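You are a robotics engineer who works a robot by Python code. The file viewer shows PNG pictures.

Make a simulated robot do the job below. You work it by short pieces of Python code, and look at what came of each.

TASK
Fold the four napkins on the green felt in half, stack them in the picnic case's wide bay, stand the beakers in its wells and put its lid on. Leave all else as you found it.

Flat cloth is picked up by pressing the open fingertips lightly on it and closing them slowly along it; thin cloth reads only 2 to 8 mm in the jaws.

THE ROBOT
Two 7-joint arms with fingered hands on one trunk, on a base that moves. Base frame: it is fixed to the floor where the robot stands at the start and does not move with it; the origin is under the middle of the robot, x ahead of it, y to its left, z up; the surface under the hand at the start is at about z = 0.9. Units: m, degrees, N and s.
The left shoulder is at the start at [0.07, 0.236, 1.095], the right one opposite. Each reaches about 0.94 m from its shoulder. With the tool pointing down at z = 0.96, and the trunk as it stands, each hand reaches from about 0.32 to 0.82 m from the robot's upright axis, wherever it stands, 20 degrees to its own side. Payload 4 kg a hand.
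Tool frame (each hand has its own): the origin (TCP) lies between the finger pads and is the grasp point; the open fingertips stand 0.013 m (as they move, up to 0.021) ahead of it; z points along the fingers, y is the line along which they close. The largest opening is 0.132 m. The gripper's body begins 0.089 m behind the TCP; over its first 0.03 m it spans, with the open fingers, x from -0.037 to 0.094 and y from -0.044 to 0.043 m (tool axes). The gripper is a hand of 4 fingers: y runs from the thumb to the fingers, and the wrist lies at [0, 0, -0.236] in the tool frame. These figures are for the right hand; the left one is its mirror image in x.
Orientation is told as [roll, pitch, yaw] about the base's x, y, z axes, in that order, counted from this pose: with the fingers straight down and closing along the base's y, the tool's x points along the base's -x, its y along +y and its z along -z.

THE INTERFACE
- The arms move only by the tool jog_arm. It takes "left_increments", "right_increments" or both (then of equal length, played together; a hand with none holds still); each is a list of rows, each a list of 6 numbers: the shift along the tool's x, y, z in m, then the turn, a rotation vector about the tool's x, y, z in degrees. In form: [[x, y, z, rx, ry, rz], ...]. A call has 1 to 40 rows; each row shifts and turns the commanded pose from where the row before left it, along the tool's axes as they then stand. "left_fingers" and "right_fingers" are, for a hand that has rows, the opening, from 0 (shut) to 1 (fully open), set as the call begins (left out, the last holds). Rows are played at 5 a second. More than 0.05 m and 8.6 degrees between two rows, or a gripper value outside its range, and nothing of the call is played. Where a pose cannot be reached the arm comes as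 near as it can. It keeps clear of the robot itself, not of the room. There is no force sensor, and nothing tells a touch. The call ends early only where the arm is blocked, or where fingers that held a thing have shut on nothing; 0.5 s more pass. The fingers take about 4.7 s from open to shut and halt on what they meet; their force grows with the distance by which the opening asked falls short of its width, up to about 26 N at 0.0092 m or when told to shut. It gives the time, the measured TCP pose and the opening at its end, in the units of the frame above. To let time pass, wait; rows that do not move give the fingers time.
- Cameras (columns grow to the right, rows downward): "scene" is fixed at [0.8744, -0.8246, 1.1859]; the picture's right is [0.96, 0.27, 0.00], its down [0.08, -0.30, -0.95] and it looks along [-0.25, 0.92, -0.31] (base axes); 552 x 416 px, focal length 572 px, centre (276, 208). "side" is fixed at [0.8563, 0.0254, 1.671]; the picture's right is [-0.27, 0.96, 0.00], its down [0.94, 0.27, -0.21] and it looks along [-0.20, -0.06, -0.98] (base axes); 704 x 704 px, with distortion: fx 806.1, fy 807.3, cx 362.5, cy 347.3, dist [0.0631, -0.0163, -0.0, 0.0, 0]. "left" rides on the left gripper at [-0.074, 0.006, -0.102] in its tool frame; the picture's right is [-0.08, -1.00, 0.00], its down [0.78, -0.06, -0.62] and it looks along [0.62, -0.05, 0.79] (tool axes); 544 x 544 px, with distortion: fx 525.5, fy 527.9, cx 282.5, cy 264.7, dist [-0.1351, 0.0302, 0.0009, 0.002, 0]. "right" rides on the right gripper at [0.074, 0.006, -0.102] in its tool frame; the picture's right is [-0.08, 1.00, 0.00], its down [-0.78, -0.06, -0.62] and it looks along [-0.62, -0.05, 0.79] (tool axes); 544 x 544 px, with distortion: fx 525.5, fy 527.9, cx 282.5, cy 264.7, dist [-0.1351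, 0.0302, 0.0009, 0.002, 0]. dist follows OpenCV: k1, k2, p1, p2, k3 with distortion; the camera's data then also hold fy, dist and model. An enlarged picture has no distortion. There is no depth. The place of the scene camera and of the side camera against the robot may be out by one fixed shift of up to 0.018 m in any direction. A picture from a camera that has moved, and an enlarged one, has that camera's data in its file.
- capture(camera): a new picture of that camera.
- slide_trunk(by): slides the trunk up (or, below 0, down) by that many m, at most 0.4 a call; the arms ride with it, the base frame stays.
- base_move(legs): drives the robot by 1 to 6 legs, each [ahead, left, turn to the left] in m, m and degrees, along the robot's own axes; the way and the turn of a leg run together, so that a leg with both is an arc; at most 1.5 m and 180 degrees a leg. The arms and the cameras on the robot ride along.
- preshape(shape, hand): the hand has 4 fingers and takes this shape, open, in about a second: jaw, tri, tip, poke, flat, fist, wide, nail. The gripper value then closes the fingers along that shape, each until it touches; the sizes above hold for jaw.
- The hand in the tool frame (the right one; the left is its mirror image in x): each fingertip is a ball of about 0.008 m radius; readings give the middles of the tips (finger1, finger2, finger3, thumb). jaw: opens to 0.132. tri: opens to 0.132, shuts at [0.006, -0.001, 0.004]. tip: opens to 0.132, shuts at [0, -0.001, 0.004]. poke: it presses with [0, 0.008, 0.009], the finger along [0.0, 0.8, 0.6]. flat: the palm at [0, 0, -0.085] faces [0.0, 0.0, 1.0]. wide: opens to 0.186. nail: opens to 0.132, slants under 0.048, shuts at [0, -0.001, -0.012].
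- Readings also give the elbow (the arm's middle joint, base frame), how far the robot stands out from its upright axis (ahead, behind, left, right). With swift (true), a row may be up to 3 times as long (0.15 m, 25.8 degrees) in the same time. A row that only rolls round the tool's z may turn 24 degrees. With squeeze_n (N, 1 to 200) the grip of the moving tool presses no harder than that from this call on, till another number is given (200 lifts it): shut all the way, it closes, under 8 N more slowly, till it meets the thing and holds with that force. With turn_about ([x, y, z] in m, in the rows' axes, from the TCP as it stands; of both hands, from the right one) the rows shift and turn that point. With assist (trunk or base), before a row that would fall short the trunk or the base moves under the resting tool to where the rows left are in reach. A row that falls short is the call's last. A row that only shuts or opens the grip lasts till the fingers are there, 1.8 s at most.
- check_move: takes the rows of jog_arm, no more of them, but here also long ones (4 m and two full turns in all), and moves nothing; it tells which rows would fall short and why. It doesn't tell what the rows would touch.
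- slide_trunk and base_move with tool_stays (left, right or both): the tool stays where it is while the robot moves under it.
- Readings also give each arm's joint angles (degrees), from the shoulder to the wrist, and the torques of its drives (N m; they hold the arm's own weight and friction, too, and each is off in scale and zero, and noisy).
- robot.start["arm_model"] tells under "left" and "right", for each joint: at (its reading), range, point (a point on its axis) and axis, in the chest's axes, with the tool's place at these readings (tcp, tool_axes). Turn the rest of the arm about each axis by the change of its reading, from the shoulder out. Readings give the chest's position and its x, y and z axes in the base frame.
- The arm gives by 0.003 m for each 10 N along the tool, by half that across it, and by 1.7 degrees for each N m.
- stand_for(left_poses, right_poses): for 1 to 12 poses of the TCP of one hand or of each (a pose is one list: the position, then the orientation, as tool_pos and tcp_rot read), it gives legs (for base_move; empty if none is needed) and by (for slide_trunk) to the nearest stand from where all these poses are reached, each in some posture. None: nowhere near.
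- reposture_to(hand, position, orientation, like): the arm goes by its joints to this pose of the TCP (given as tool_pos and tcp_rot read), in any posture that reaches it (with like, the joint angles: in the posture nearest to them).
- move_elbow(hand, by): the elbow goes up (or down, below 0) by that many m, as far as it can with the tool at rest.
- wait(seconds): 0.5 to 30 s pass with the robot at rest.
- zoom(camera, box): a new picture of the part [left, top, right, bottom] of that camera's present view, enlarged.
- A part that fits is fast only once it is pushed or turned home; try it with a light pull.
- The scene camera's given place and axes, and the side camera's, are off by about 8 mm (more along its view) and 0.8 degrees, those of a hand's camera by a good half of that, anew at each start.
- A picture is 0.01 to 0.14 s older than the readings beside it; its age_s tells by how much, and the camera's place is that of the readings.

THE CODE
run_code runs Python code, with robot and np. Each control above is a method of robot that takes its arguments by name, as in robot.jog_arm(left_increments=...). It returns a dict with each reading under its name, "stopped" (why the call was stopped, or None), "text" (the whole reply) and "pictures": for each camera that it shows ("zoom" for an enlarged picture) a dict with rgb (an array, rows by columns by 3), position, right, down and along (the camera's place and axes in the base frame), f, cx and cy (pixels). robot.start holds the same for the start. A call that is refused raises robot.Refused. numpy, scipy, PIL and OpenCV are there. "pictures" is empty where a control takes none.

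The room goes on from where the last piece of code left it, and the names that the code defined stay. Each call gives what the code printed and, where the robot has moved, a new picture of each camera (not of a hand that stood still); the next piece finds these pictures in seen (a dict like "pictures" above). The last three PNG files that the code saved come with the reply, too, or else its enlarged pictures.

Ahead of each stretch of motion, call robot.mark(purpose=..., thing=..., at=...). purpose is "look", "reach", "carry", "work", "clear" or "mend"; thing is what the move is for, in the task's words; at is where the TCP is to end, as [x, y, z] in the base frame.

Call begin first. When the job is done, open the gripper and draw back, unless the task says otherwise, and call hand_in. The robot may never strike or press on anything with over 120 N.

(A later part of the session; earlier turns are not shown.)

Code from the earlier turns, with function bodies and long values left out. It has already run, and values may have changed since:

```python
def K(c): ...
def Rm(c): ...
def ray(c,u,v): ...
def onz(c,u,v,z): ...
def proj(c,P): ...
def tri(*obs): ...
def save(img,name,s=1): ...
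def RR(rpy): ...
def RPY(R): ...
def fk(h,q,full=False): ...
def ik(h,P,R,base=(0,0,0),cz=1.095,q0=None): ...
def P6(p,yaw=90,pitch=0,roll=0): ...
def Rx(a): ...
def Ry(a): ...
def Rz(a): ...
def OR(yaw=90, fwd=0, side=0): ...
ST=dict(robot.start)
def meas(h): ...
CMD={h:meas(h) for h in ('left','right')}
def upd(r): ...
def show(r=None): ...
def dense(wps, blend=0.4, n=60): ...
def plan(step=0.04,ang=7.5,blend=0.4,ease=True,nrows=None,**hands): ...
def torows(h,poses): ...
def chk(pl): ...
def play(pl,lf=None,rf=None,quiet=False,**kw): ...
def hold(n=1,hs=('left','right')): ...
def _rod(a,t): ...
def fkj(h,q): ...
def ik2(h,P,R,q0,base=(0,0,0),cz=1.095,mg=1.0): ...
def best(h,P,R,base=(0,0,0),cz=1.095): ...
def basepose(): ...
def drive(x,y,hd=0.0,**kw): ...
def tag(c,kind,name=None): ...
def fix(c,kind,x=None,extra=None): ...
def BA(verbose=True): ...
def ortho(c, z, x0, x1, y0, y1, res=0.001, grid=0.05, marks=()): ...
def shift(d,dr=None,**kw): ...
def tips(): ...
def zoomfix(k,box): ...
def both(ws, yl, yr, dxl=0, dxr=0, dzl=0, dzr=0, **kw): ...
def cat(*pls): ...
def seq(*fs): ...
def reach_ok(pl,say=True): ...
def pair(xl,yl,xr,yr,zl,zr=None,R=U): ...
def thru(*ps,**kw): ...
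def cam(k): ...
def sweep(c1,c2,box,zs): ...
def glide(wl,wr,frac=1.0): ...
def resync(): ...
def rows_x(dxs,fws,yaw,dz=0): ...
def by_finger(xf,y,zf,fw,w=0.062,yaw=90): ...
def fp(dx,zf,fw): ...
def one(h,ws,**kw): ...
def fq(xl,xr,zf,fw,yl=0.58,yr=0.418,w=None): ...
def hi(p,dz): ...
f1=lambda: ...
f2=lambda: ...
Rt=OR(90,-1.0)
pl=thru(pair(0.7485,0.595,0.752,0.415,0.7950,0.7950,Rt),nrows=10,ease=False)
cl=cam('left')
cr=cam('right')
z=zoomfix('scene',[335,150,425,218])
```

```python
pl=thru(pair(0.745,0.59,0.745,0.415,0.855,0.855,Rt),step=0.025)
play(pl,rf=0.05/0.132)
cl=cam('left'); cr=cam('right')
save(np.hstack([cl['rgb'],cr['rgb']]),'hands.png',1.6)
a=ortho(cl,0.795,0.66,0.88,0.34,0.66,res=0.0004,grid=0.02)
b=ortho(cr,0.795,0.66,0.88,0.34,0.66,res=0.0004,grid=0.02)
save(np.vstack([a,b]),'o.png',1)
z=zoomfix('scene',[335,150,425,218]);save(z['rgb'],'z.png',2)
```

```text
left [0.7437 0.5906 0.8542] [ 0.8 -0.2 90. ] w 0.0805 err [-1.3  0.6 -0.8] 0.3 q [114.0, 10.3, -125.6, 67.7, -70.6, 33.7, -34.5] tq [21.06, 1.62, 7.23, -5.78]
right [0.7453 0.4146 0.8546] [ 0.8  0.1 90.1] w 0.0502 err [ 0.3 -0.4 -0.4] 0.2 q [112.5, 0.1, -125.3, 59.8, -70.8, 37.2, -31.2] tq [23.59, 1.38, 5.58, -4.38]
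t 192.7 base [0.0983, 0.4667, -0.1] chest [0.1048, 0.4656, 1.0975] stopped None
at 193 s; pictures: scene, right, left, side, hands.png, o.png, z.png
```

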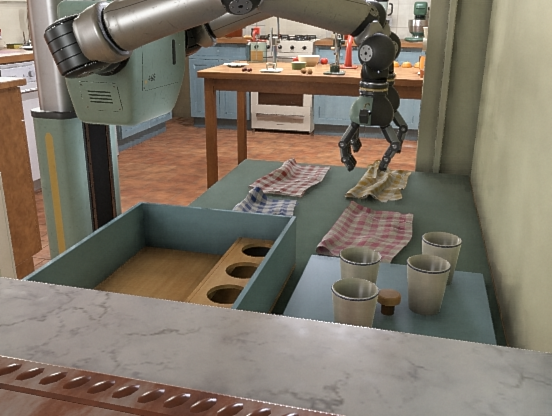

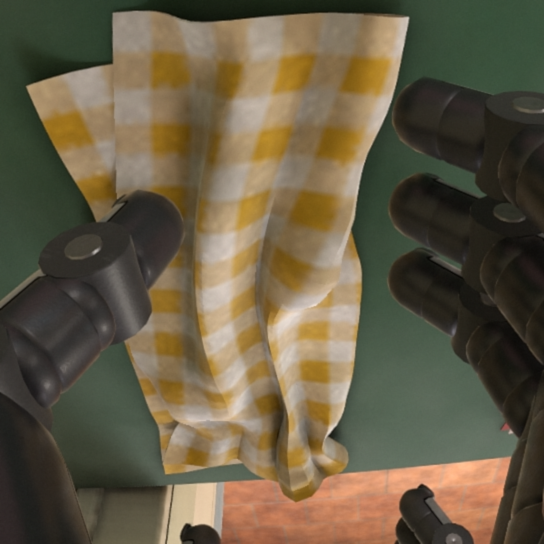

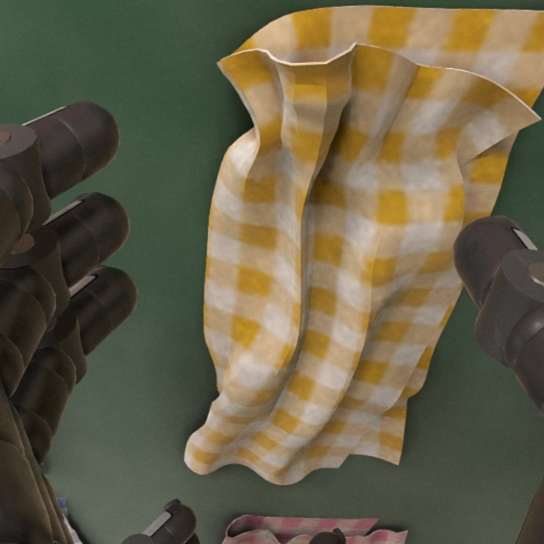

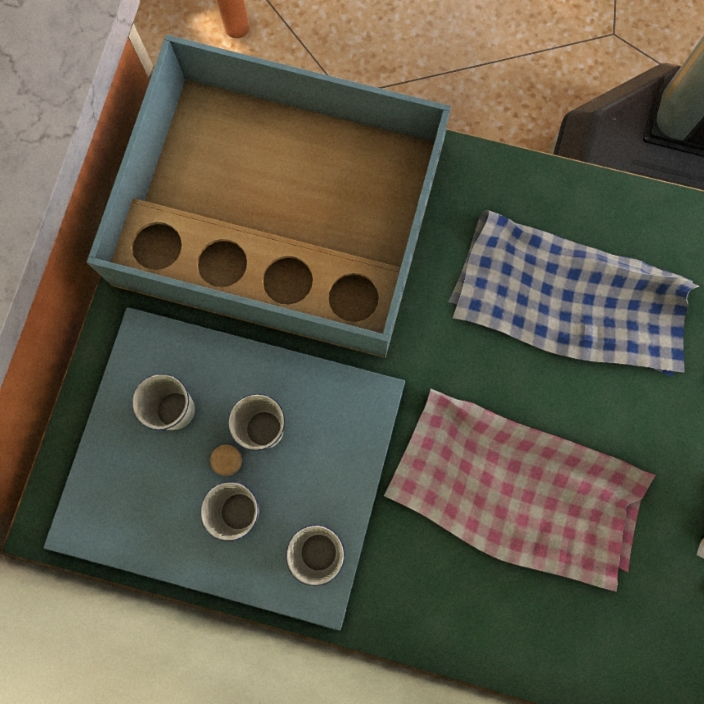

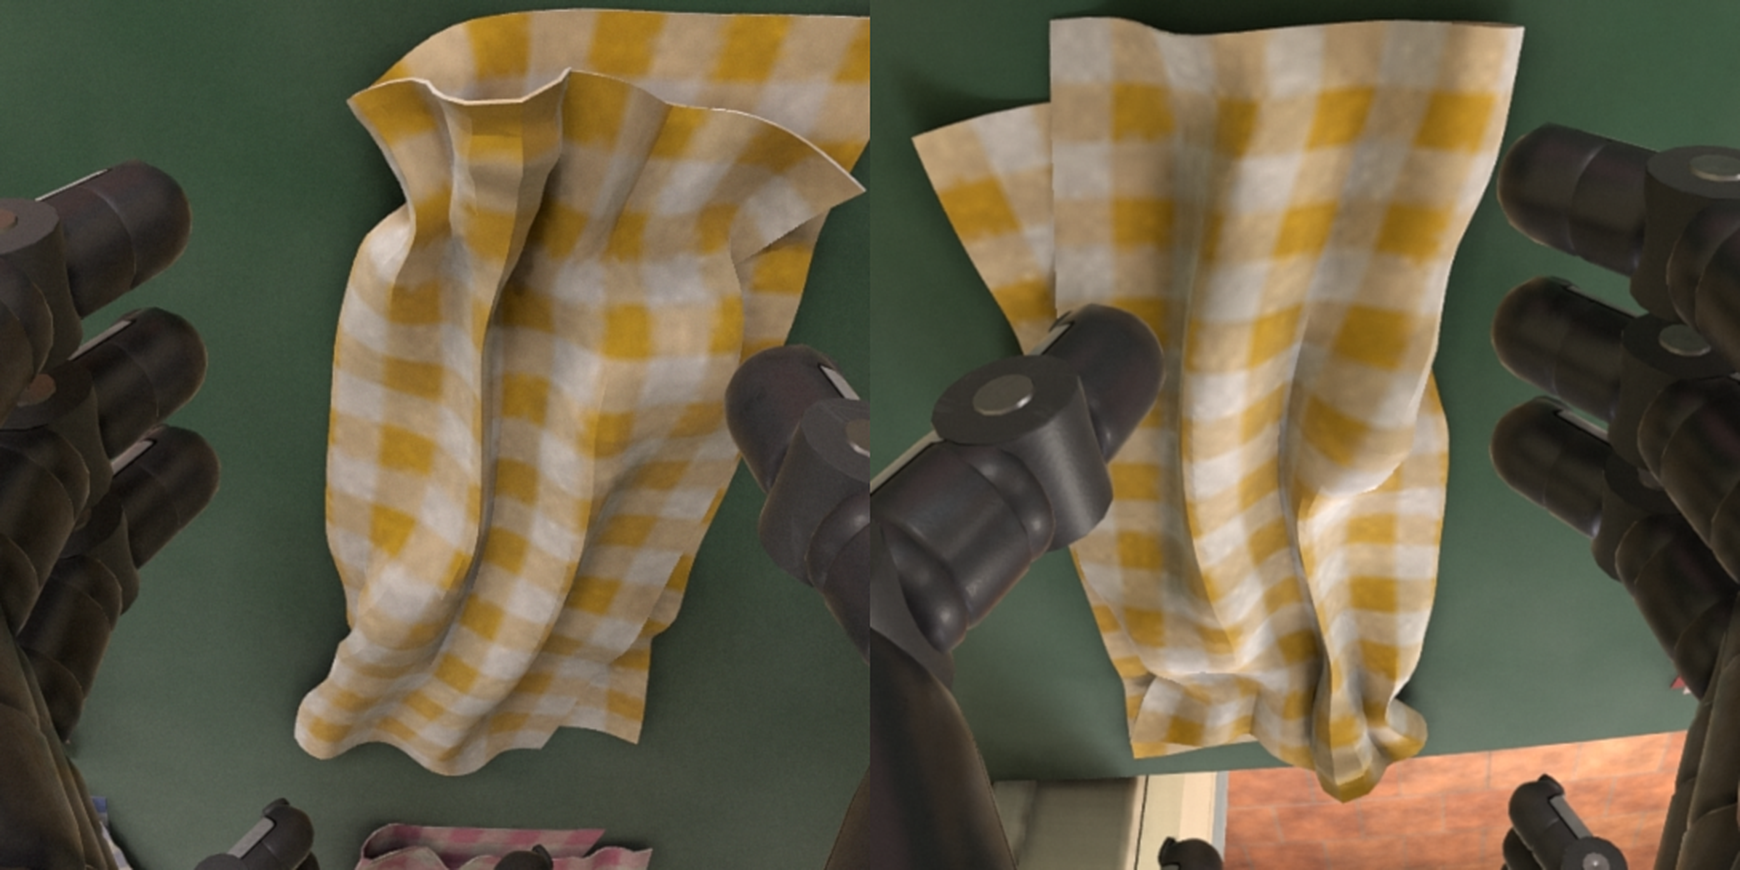

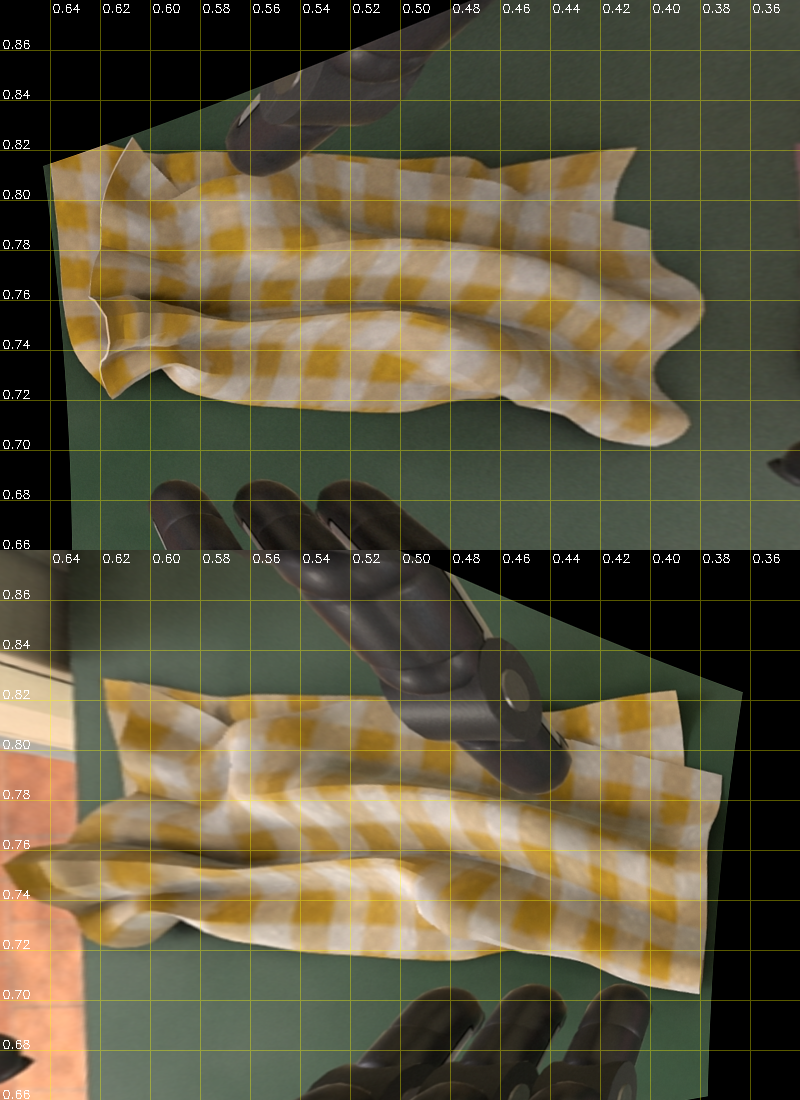

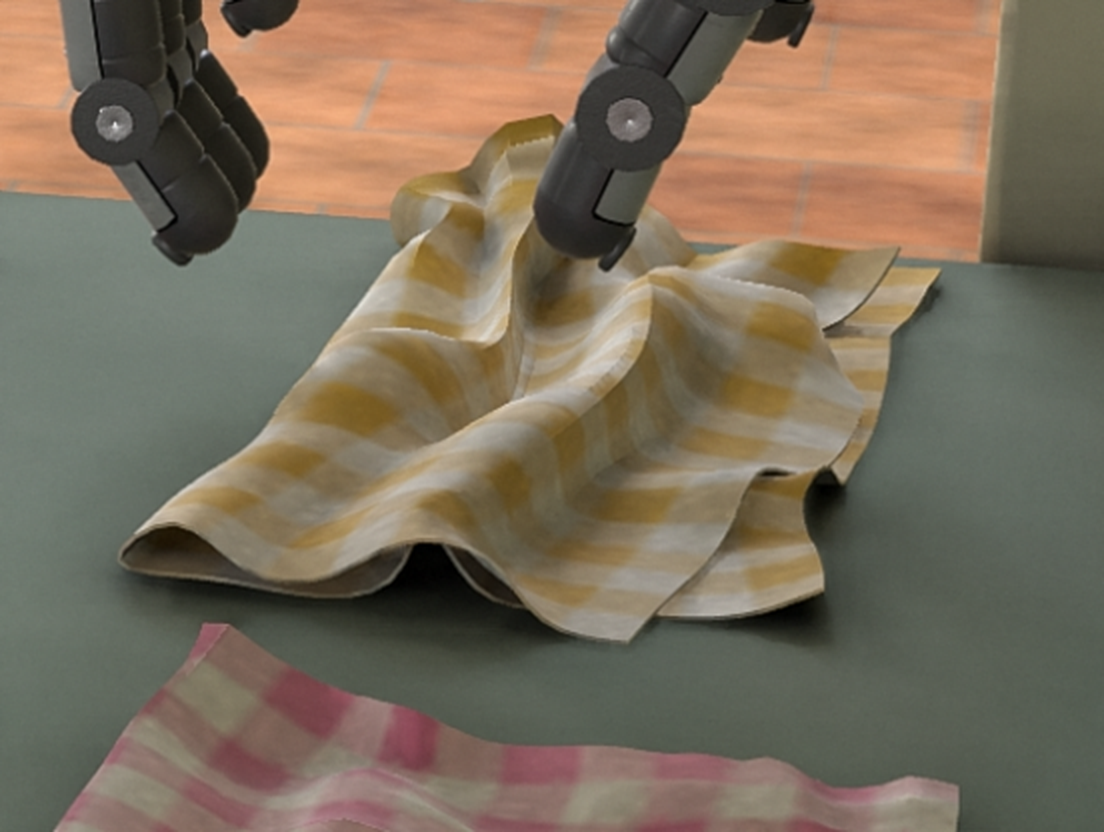

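```python
robot.mark(purpose='reach',thing='yellow napkin',at=[0.737,0.572,0.806])
pl=seq(lambda:thru(pair(0.737,0.572,0.7055,0.421,0.842,0.832,Rt),nrows=5),
       lambda:thru(pair(0.737,0.572,0.7055,0.421,0.806,0.7945,Rt),nrows=4))
play(pl,lf=0.046/0.132,rf=0.030/0.132,squeeze_n=10)
tips()
def look(box=[335,150,425,218]):
    global cl,cr
    cl=cam('left'); cr=cam('right')
    save(np.hstack([cl['rgb'],cr['rgb']]),'hands.png',1.4)
    if box is not None:
        z=zoomfix('scene',box);save(z['rgb'],'z.png',1.8)
look()
```

```text
left [0.7364 0.5725 0.8056] [ 0.7 -0.3 90. ] w 0.0446 err [-0.6  0.5 -0.4] 0.4 q [109.0, 9.5, -124.6, 68.8, -67.6, 28.9, -30.9] tq [21.38, 2.05, 7.67, -4.88]
right [0.706  0.42   0.7964] [ 0.4  0.1 89.9] w 0.0314 err [ 0.5 -1.   1.9] 0.6 q [108.7, 5.4, -121.9, 73.6, -66.2, 26.3, -21.4] tq [19.55, -0.04, 6.46, -1.54]
t 195.0 base [0.0983, 0.4667, -0.1] chest [0.1041, 0.4652, 1.0982] stopped None
left [[0.0313, 0.0055], [0.0307, 0.0037], [0.0311, 0.0048], [-0.0319, 0.004]]
right [[0.023, 0.0049], [0.0227, 0.0064], [0.0224, 0.0048], [-0.025, 0.0029]]
at 195 s; pictures: scene, right, left, side, hands.png, z.png
```

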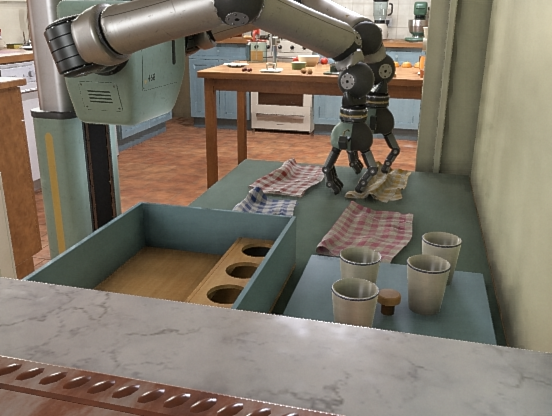

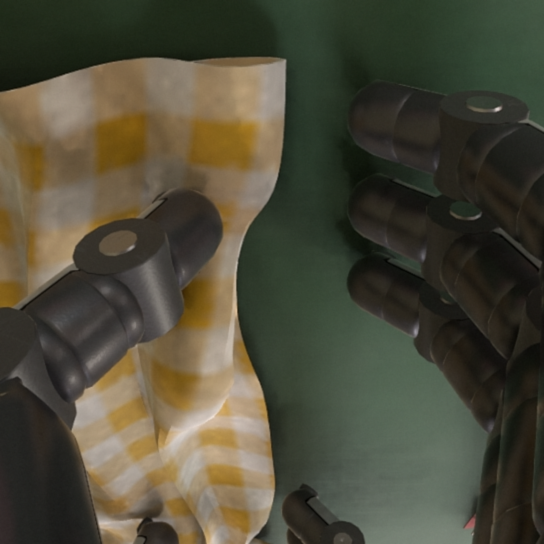

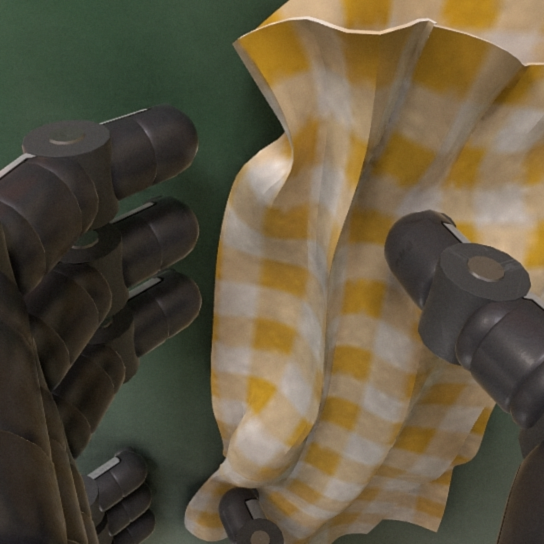

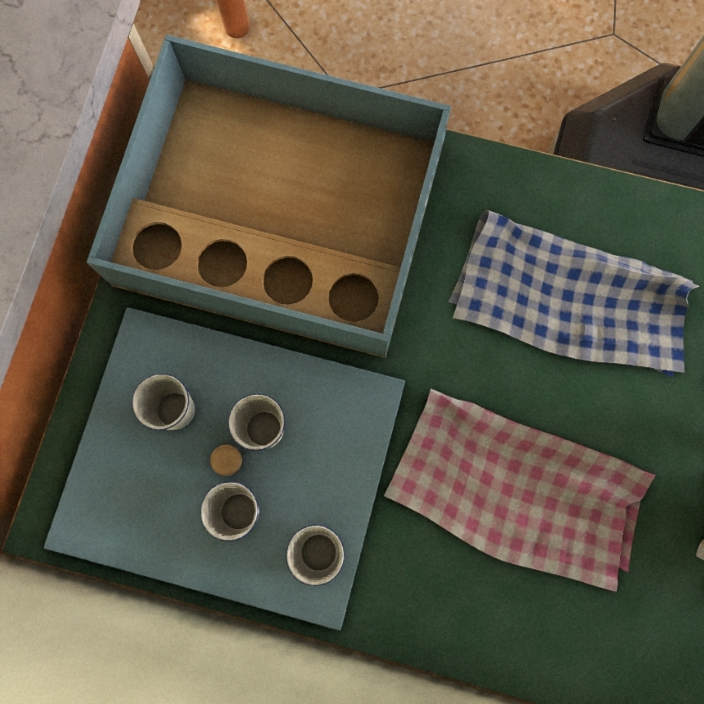

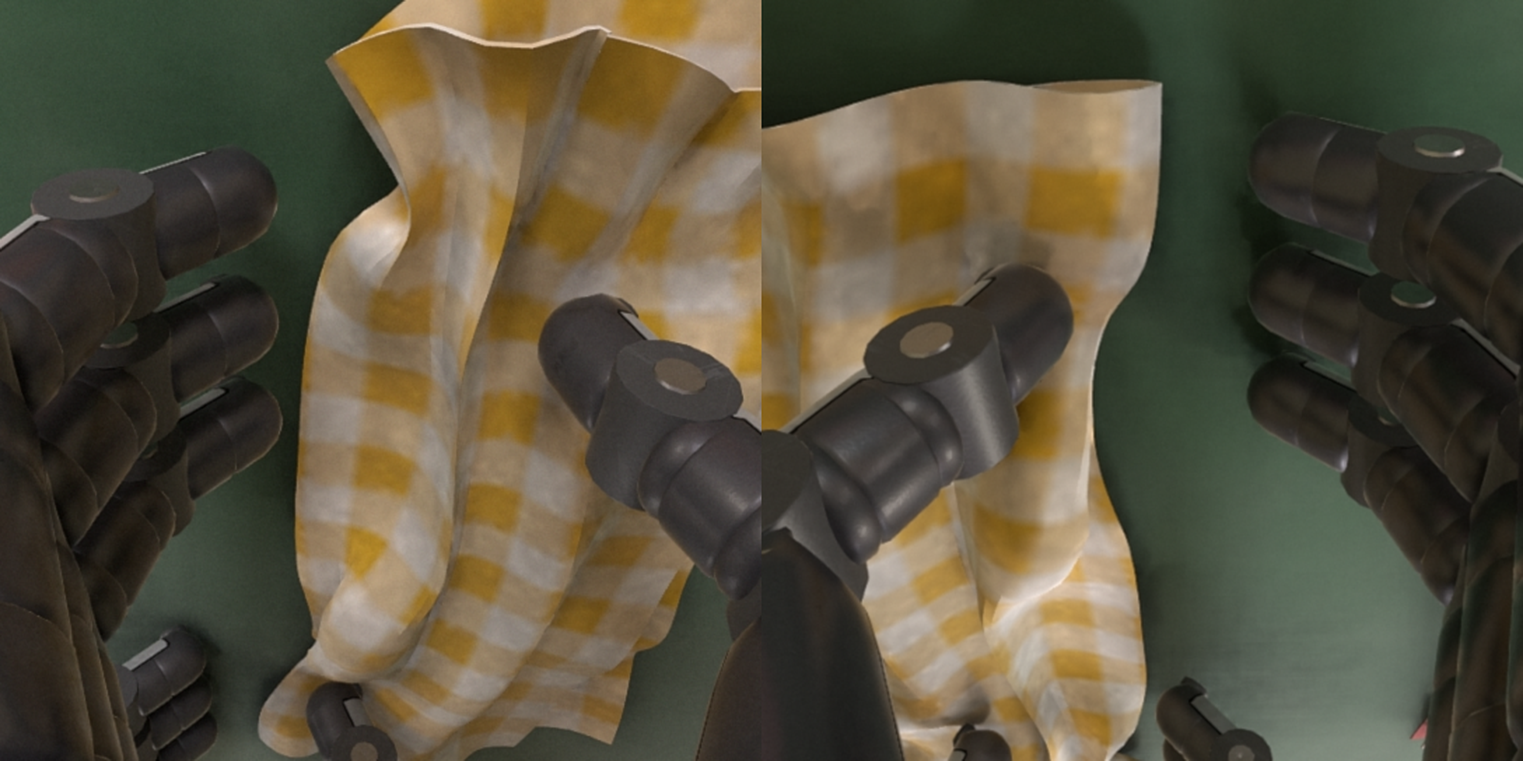

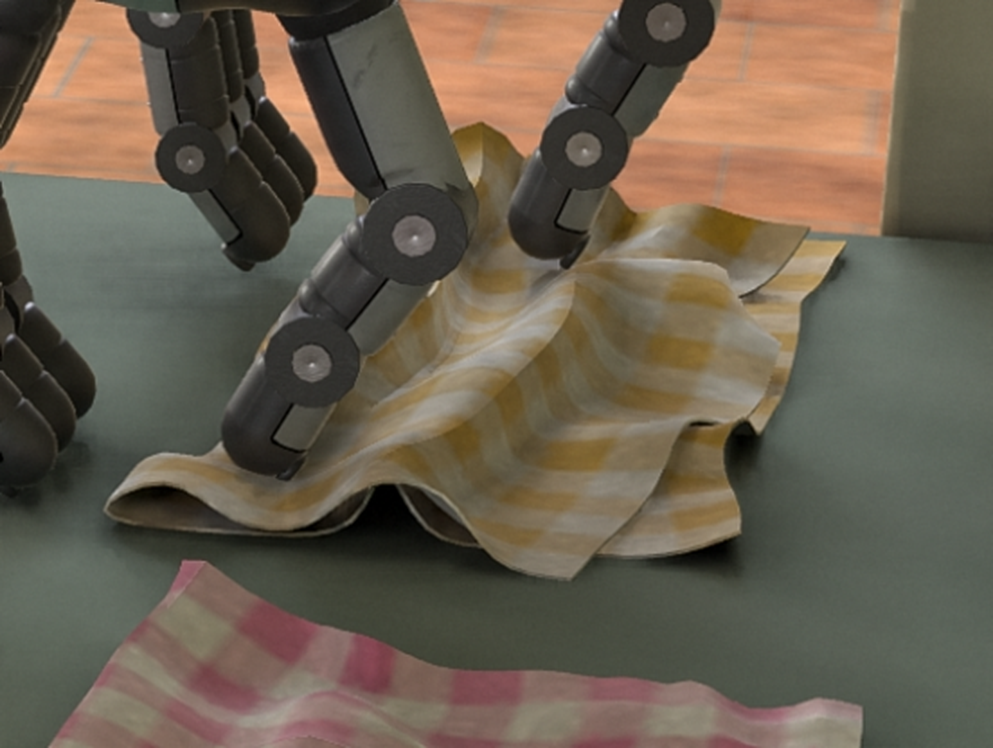

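```python
pl=one('right',[([0.729,0.421,0.7945],OR(90,-1.5))],nrows=5,ease=False)
play(pl)
tips()
look()
```

```text
left [0.7361 0.5722 0.805 ] [ 0.8 -0.2 90. ] w 0.0446 err [-0.9  0.2 -1. ] 0.3 q [108.9, 9.4, -124.6, 68.7, -67.6, 28.9, -30.9] tq [21.25, 1.95, 7.92, -5.11]
right [0.728  0.4212 0.797 ] [ 1.1 -0.1 89.9] w 0.0297 err [-1.   0.2  2.5] 0.4 q [107.6, 2.0, -124.2, 65.0, -66.5, 30.6, -26.0] tq [20.14, 1.68, 4.88, -3.26]
t 196.5 base [0.0983, 0.4667, -0.1] chest [0.1036, 0.4654, 1.098] stopped None
left [[0.0313, 0.0055], [0.0307, 0.0037], [0.0311, 0.0048], [-0.0319, 0.004]]
right [[0.023, 0.0049], [0.0227, 0.0064], [0.0224, 0.0048], [-0.0233, 0.0032]]
at 197 s; pictures: scene, right, side, hands.png, z.png
```

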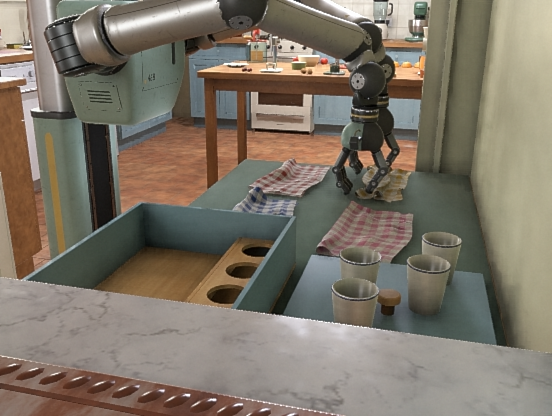

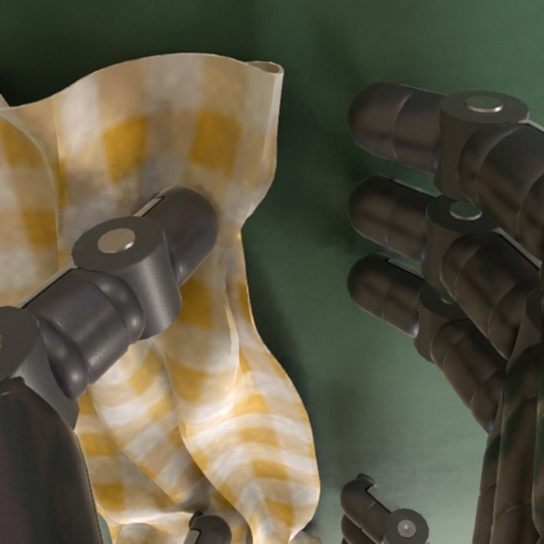

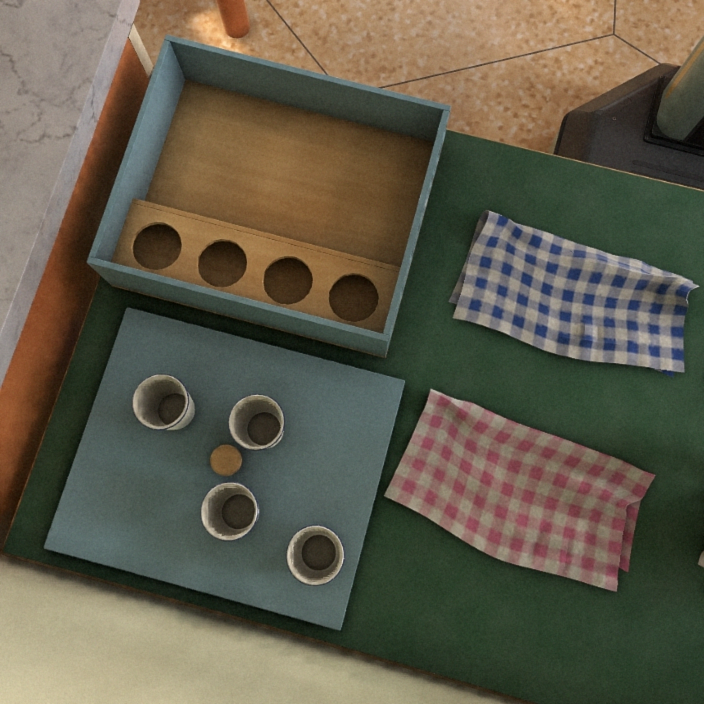

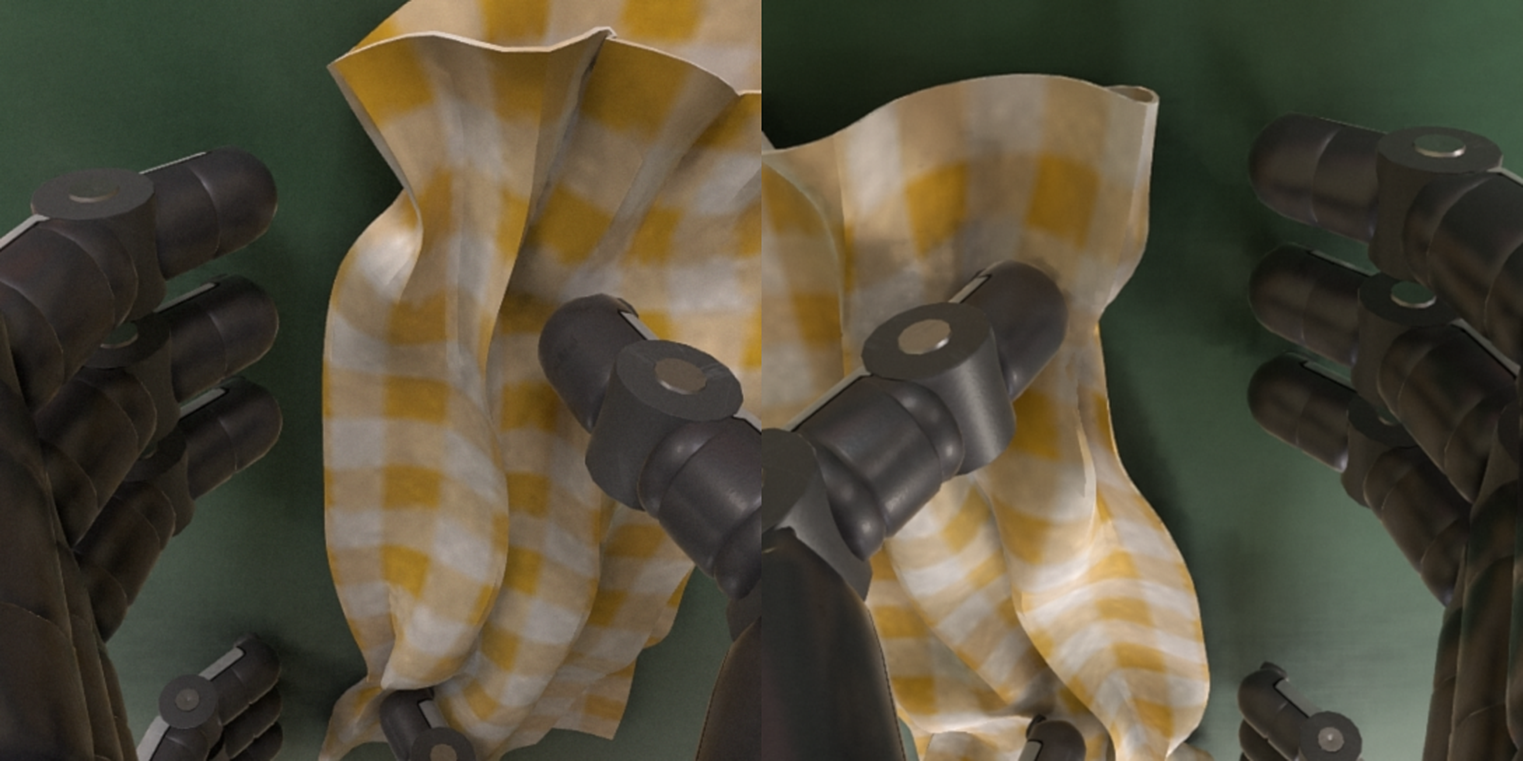

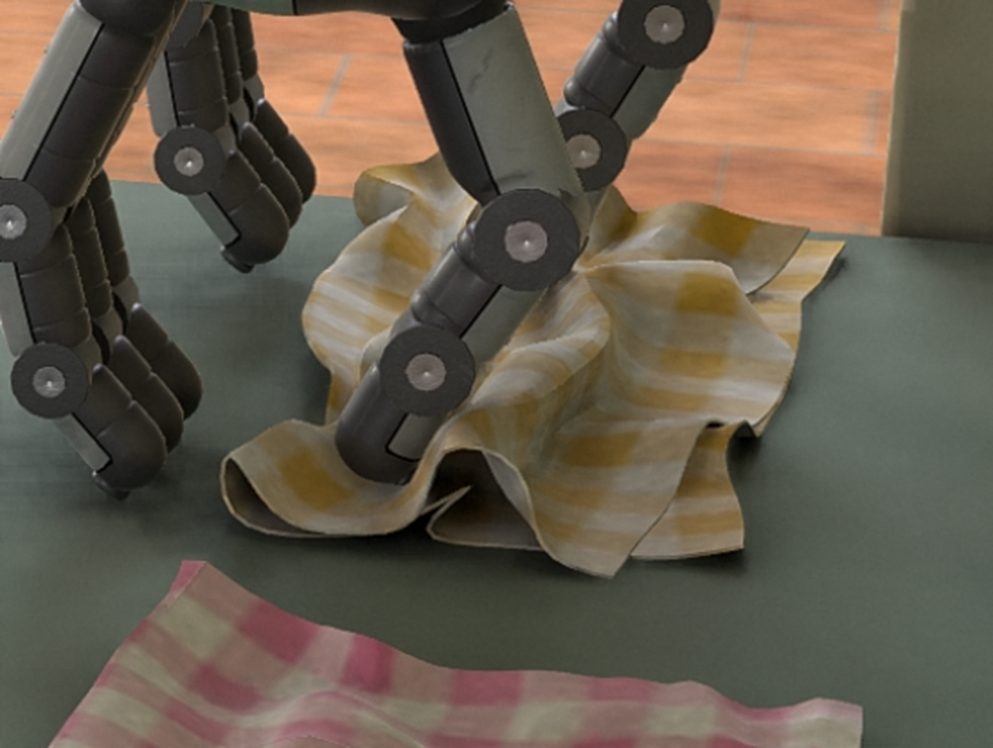

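```python
Pl,_=CMD['left'];Pr,Rr=CMD['right']
n=9
pl={'left':[(Pl+np.array([0.006*min(1,(i+1)/8),0,-0.002*min(1,(i+1)/8)]),Rt) for i in range(n)],
    'right':[(Pr+np.array([min(0.0145,0.0028*(i+1)),0,0.0003*min(i,4)]),Rr) for i in range(n)]}
try:
    play(pl,lf=0.004,rf=0.004,squeeze_n=10)
except RuntimeError as e:
    print(e); resync()
tips()
look()
```

```text
left [0.742  0.5727 0.8036] [ 0.8 -0.2 90. ] w 0.0 err [-1.   0.7 -0.4] 0.3 q [108.6, 8.7, -125.1, 66.8, -67.5, 29.7, -31.9] tq [21.77, 2.41, 7.45, -4.9]
right [0.7438 0.4208 0.7972] [ 1.2 -0.1 89.8] w 0.0 err [ 0.3 -0.2  1.5] 0.4 q [106.9, -0.5, -126.3, 59.3, -66.6, 33.5, -28.7] tq [21.06, 0.44, 4.81, -3.82]
t 199.3 base [0.0983, 0.4667, -0.1] chest [0.1044, 0.4654, 1.098] stopped None
left [[0.0004, 0.0051], [0.0054, 0.0069], [0.0015, 0.0048], [-0.0085, 0.0043]]
right [[0.0039, 0.0058], [0.0085, 0.0053], [-0.0004, 0.0045], [-0.0087, 0.0026]]
at 200 s; pictures: scene, right, left, side, hands.png, z.png
```

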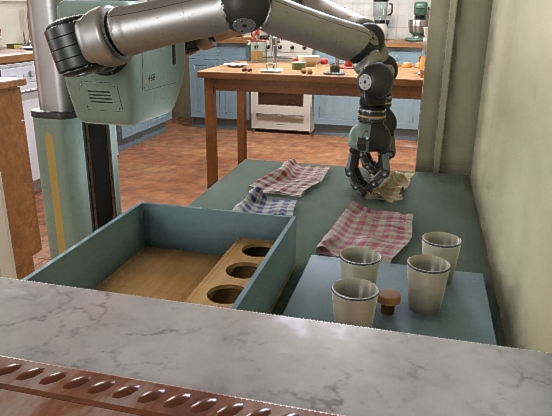

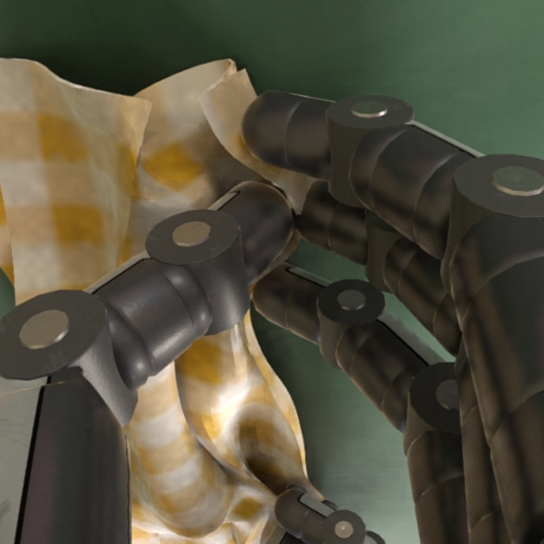

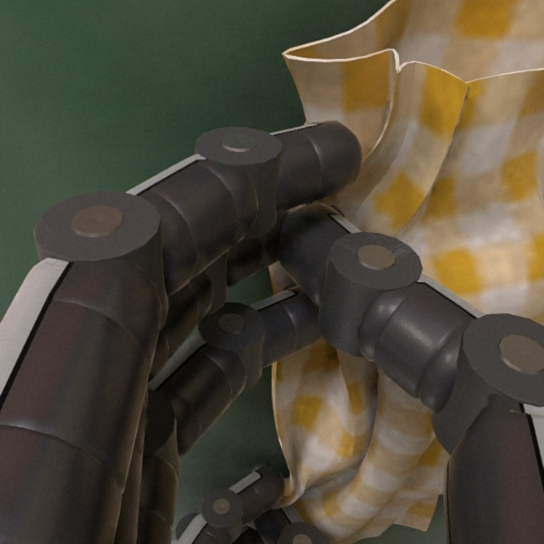

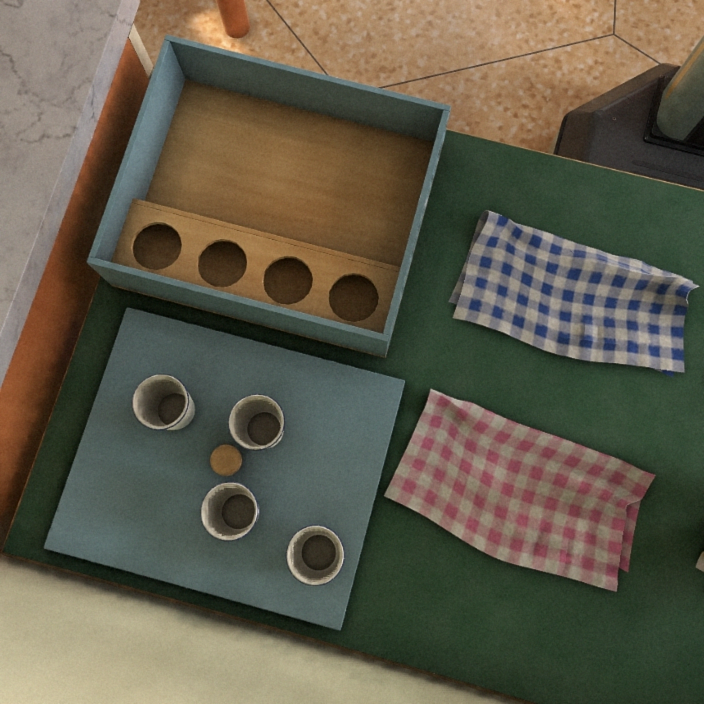

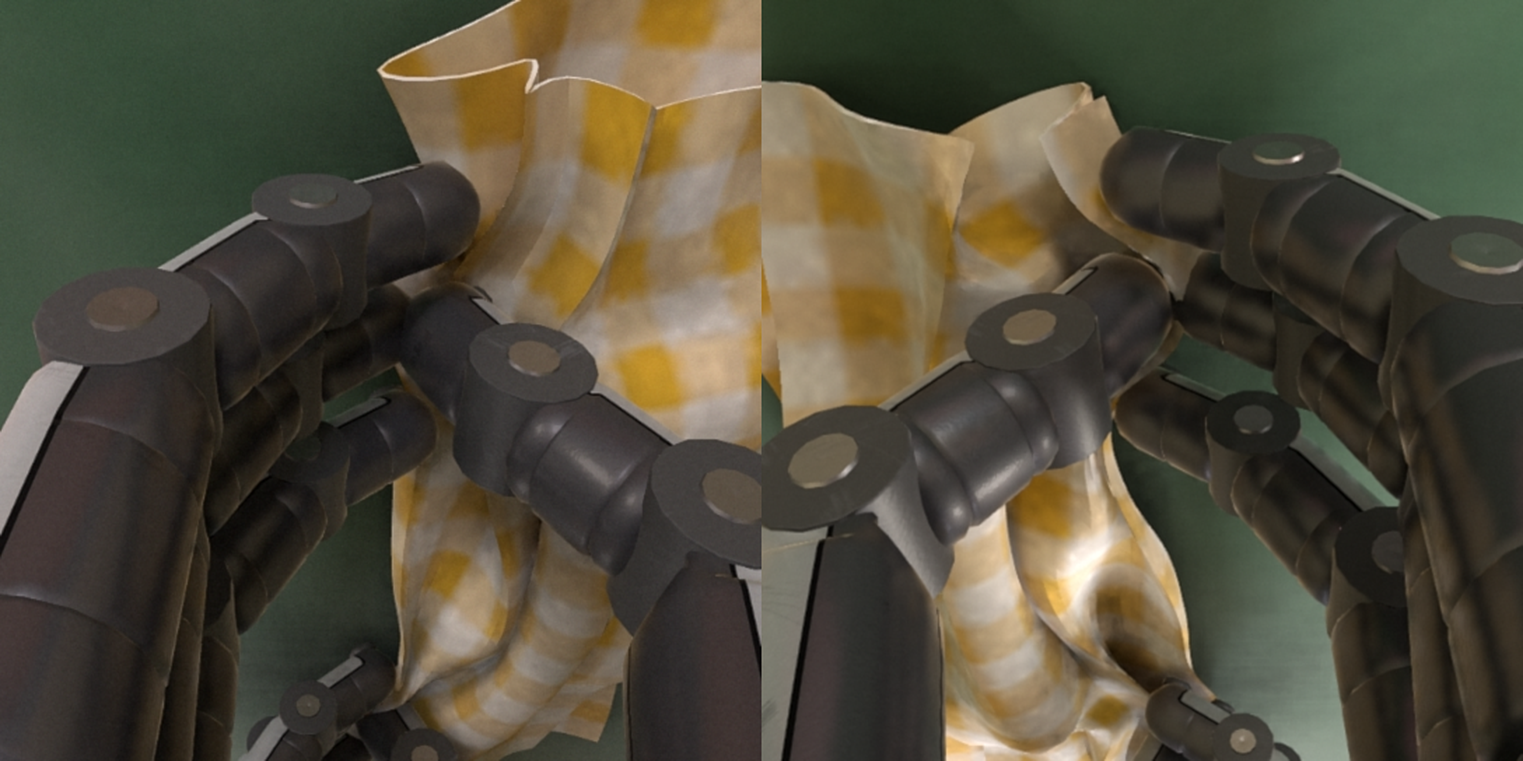

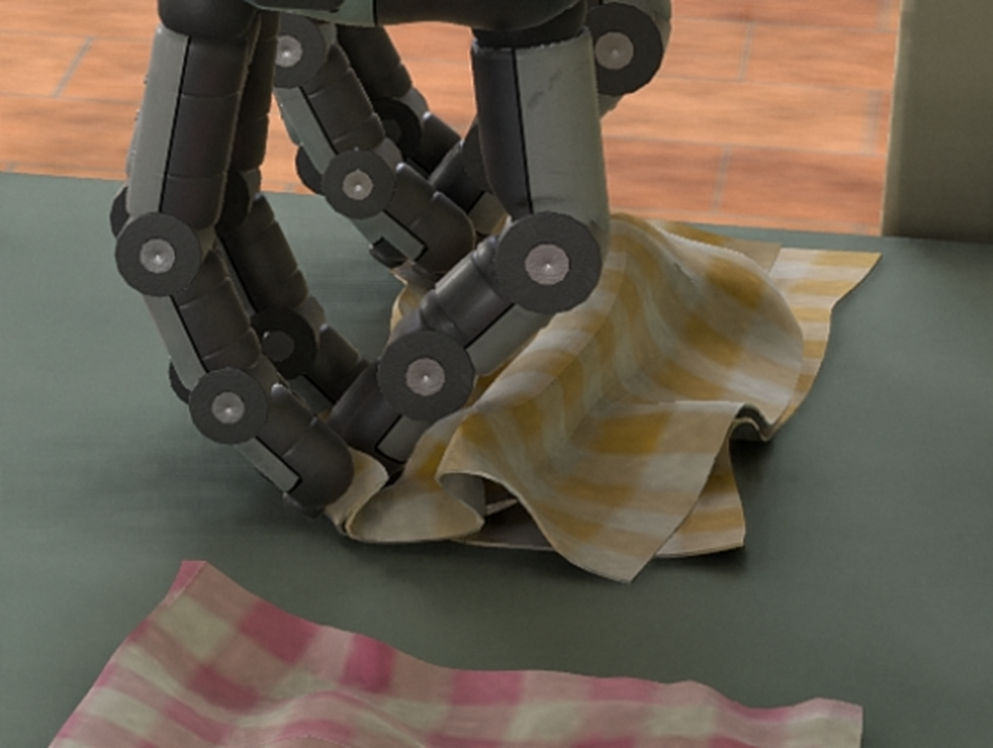

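```python
a=zoomfix('left',[190,130,400,340]);b=zoomfix('right',[170,110,380,320])
save(np.hstack([a['rgb'],b['rgb']]),'zz.png',1.5)
z=zoomfix('scene',[355,165,400,200]);save(z['rgb'],'z.png',1.8)
print(ST['left_fingertips'],ST['right_fingertips']); print(ST['text'][:1500])
```

```text
[[-0.0226, 0.0004, 0.0051], [0.0004, 0.0054, 0.0069], [0.0235, 0.0015, 0.0048], [0.0006, -0.0085, 0.0043]] [[0.0228, 0.0039, 0.0058], [0.0005, 0.0085, 0.0053], [-0.0238, -0.0004, 0.0045], [-0.0001, -0.0087, 0.0026]]
time: 199.3
left_tool_pos: [0.742, 0.5727, 0.8036]
left_tcp_rot: [0.8, -0.2, 90.0]
left_gripper_width: 0.0
left_shape: jaw
left_fingertips: [[-0.0226, 0.0004, 0.0051], [0.0004, 0.0054, 0.0069], [0.0235, 0.0015, 0.0048], [0.0006, -0.0085, 0.0043]]
left_joint angles: [108.6, 8.7, -125.1, 66.8, -67.5, 29.7, -31.9]
left_joint torques: [21.77, 2.41, 7.45, -4.9, -0.21, -0.23, 0.03]
left_elbow: [0.504, 0.7281, 1.1922]
right_tool_pos: [0.7438, 0.4208, 0.7972]
right_tcp_rot: [1.2, -0.1, 89.8]
right_gripper_width: 0.0
right_shape: jaw
right_fingertips: [[0.0228, 0.0039, 0.0058], [0.0005, 0.0085, 0.0053], [-0.0238, -0.0004, 0.0045], [-0.0001, -0.0087, 0.0026]]
right_joint angles: [106.9, -0.5, -126.3, 59.3, -66.6, 33.5, -28.7]
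right_joint torques: [21.06, 0.44, 4.81, -3.82, -0.13, -0.03, 0.19]
right_elbow: [0.508, 0.258, 1.1811]
left joints allow a turn about the tool's z of: [150.0, -210.0]
right joints allow a turn about the tool's z of: [10.0, -160.0]
trunk travel left (down, up): [-0.577, 0.363]
robot x, y, heading: [0.0983, 0.4667, -0.1]
stands out: [0.7, 0.29, 0.34, 0.3]
chest position: [0.1044, 0.4654, 1.098]
chest axes: [[1.0, 0.0011, -0.0042], [-0.0011, 1.0, -0.0003], [0.0042, 0.0003, 1.0]]
at 200 s; pictures: zz.png, z.png
```

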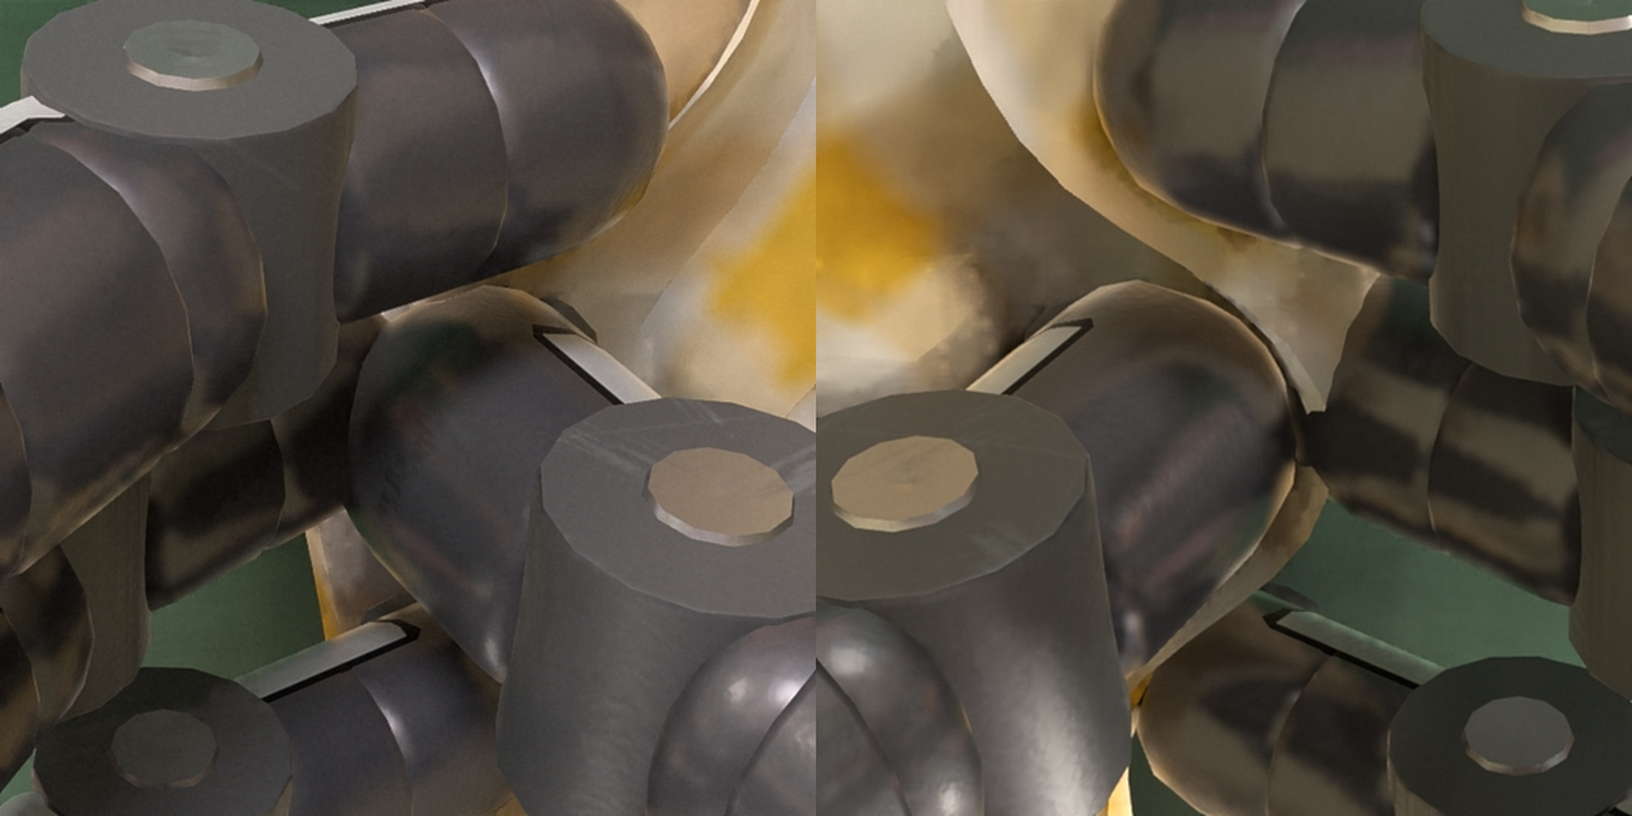

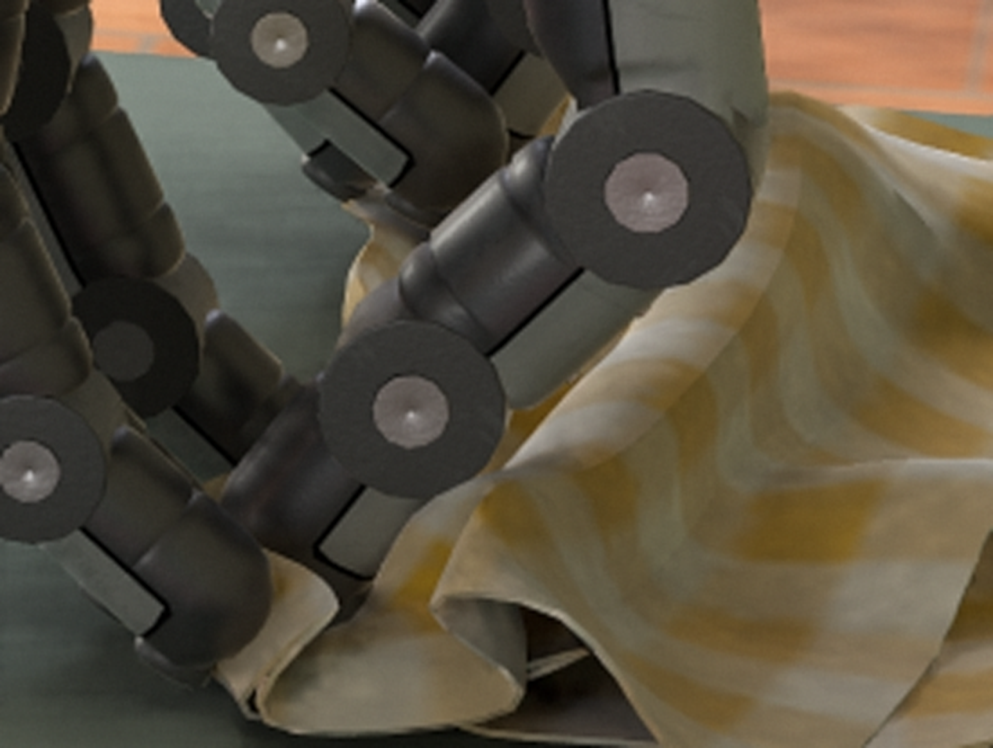

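```python
robot.mark(purpose='mend',thing='yellow napkin',at=[0.737,0.575,0.795])
pl=seq(lambda:one('left',[([0.741,0.574,0.822],Rt)],nrows=3),lambda:one('left',[([0.737,0.575,0.822],Rt)],nrows=7,ease=False))
play(pl,lf=0.040/0.132)
tips()
look()
```

```text
left [0.736  0.5754 0.8213] [ 0.8 -0.2 90. ] w 0.0393 err [-1.   0.4 -0.7] 0.3 q [110.6, 10.0, -124.1, 69.3, -68.9, 29.8, -31.4] tq [21.28, 1.82, 8.08, -5.1]
right [0.7437 0.4207 0.7971] [ 1.2  0.  89.8] w 0.0 err [ 0.2 -0.3  1.4] 0.4 q [106.9, -0.5, -126.3, 59.3, -66.6, 33.5, -28.7] tq [21.83, 0.5, 4.9, -3.52]
t 202.5 base [0.0983, 0.4667, -0.1] chest [0.1045, 0.4655, 1.098] stopped None
left [[0.0272, 0.0059], [0.0278, 0.0057], [0.0275, 0.0057], [-0.0304, 0.004]]
right [[0.0, 0.0045], [0.0085, 0.0055], [-0.0033, 0.0045], [-0.0076, 0.0027]]
at 203 s; pictures: scene, left, side, hands.png, z.png
```

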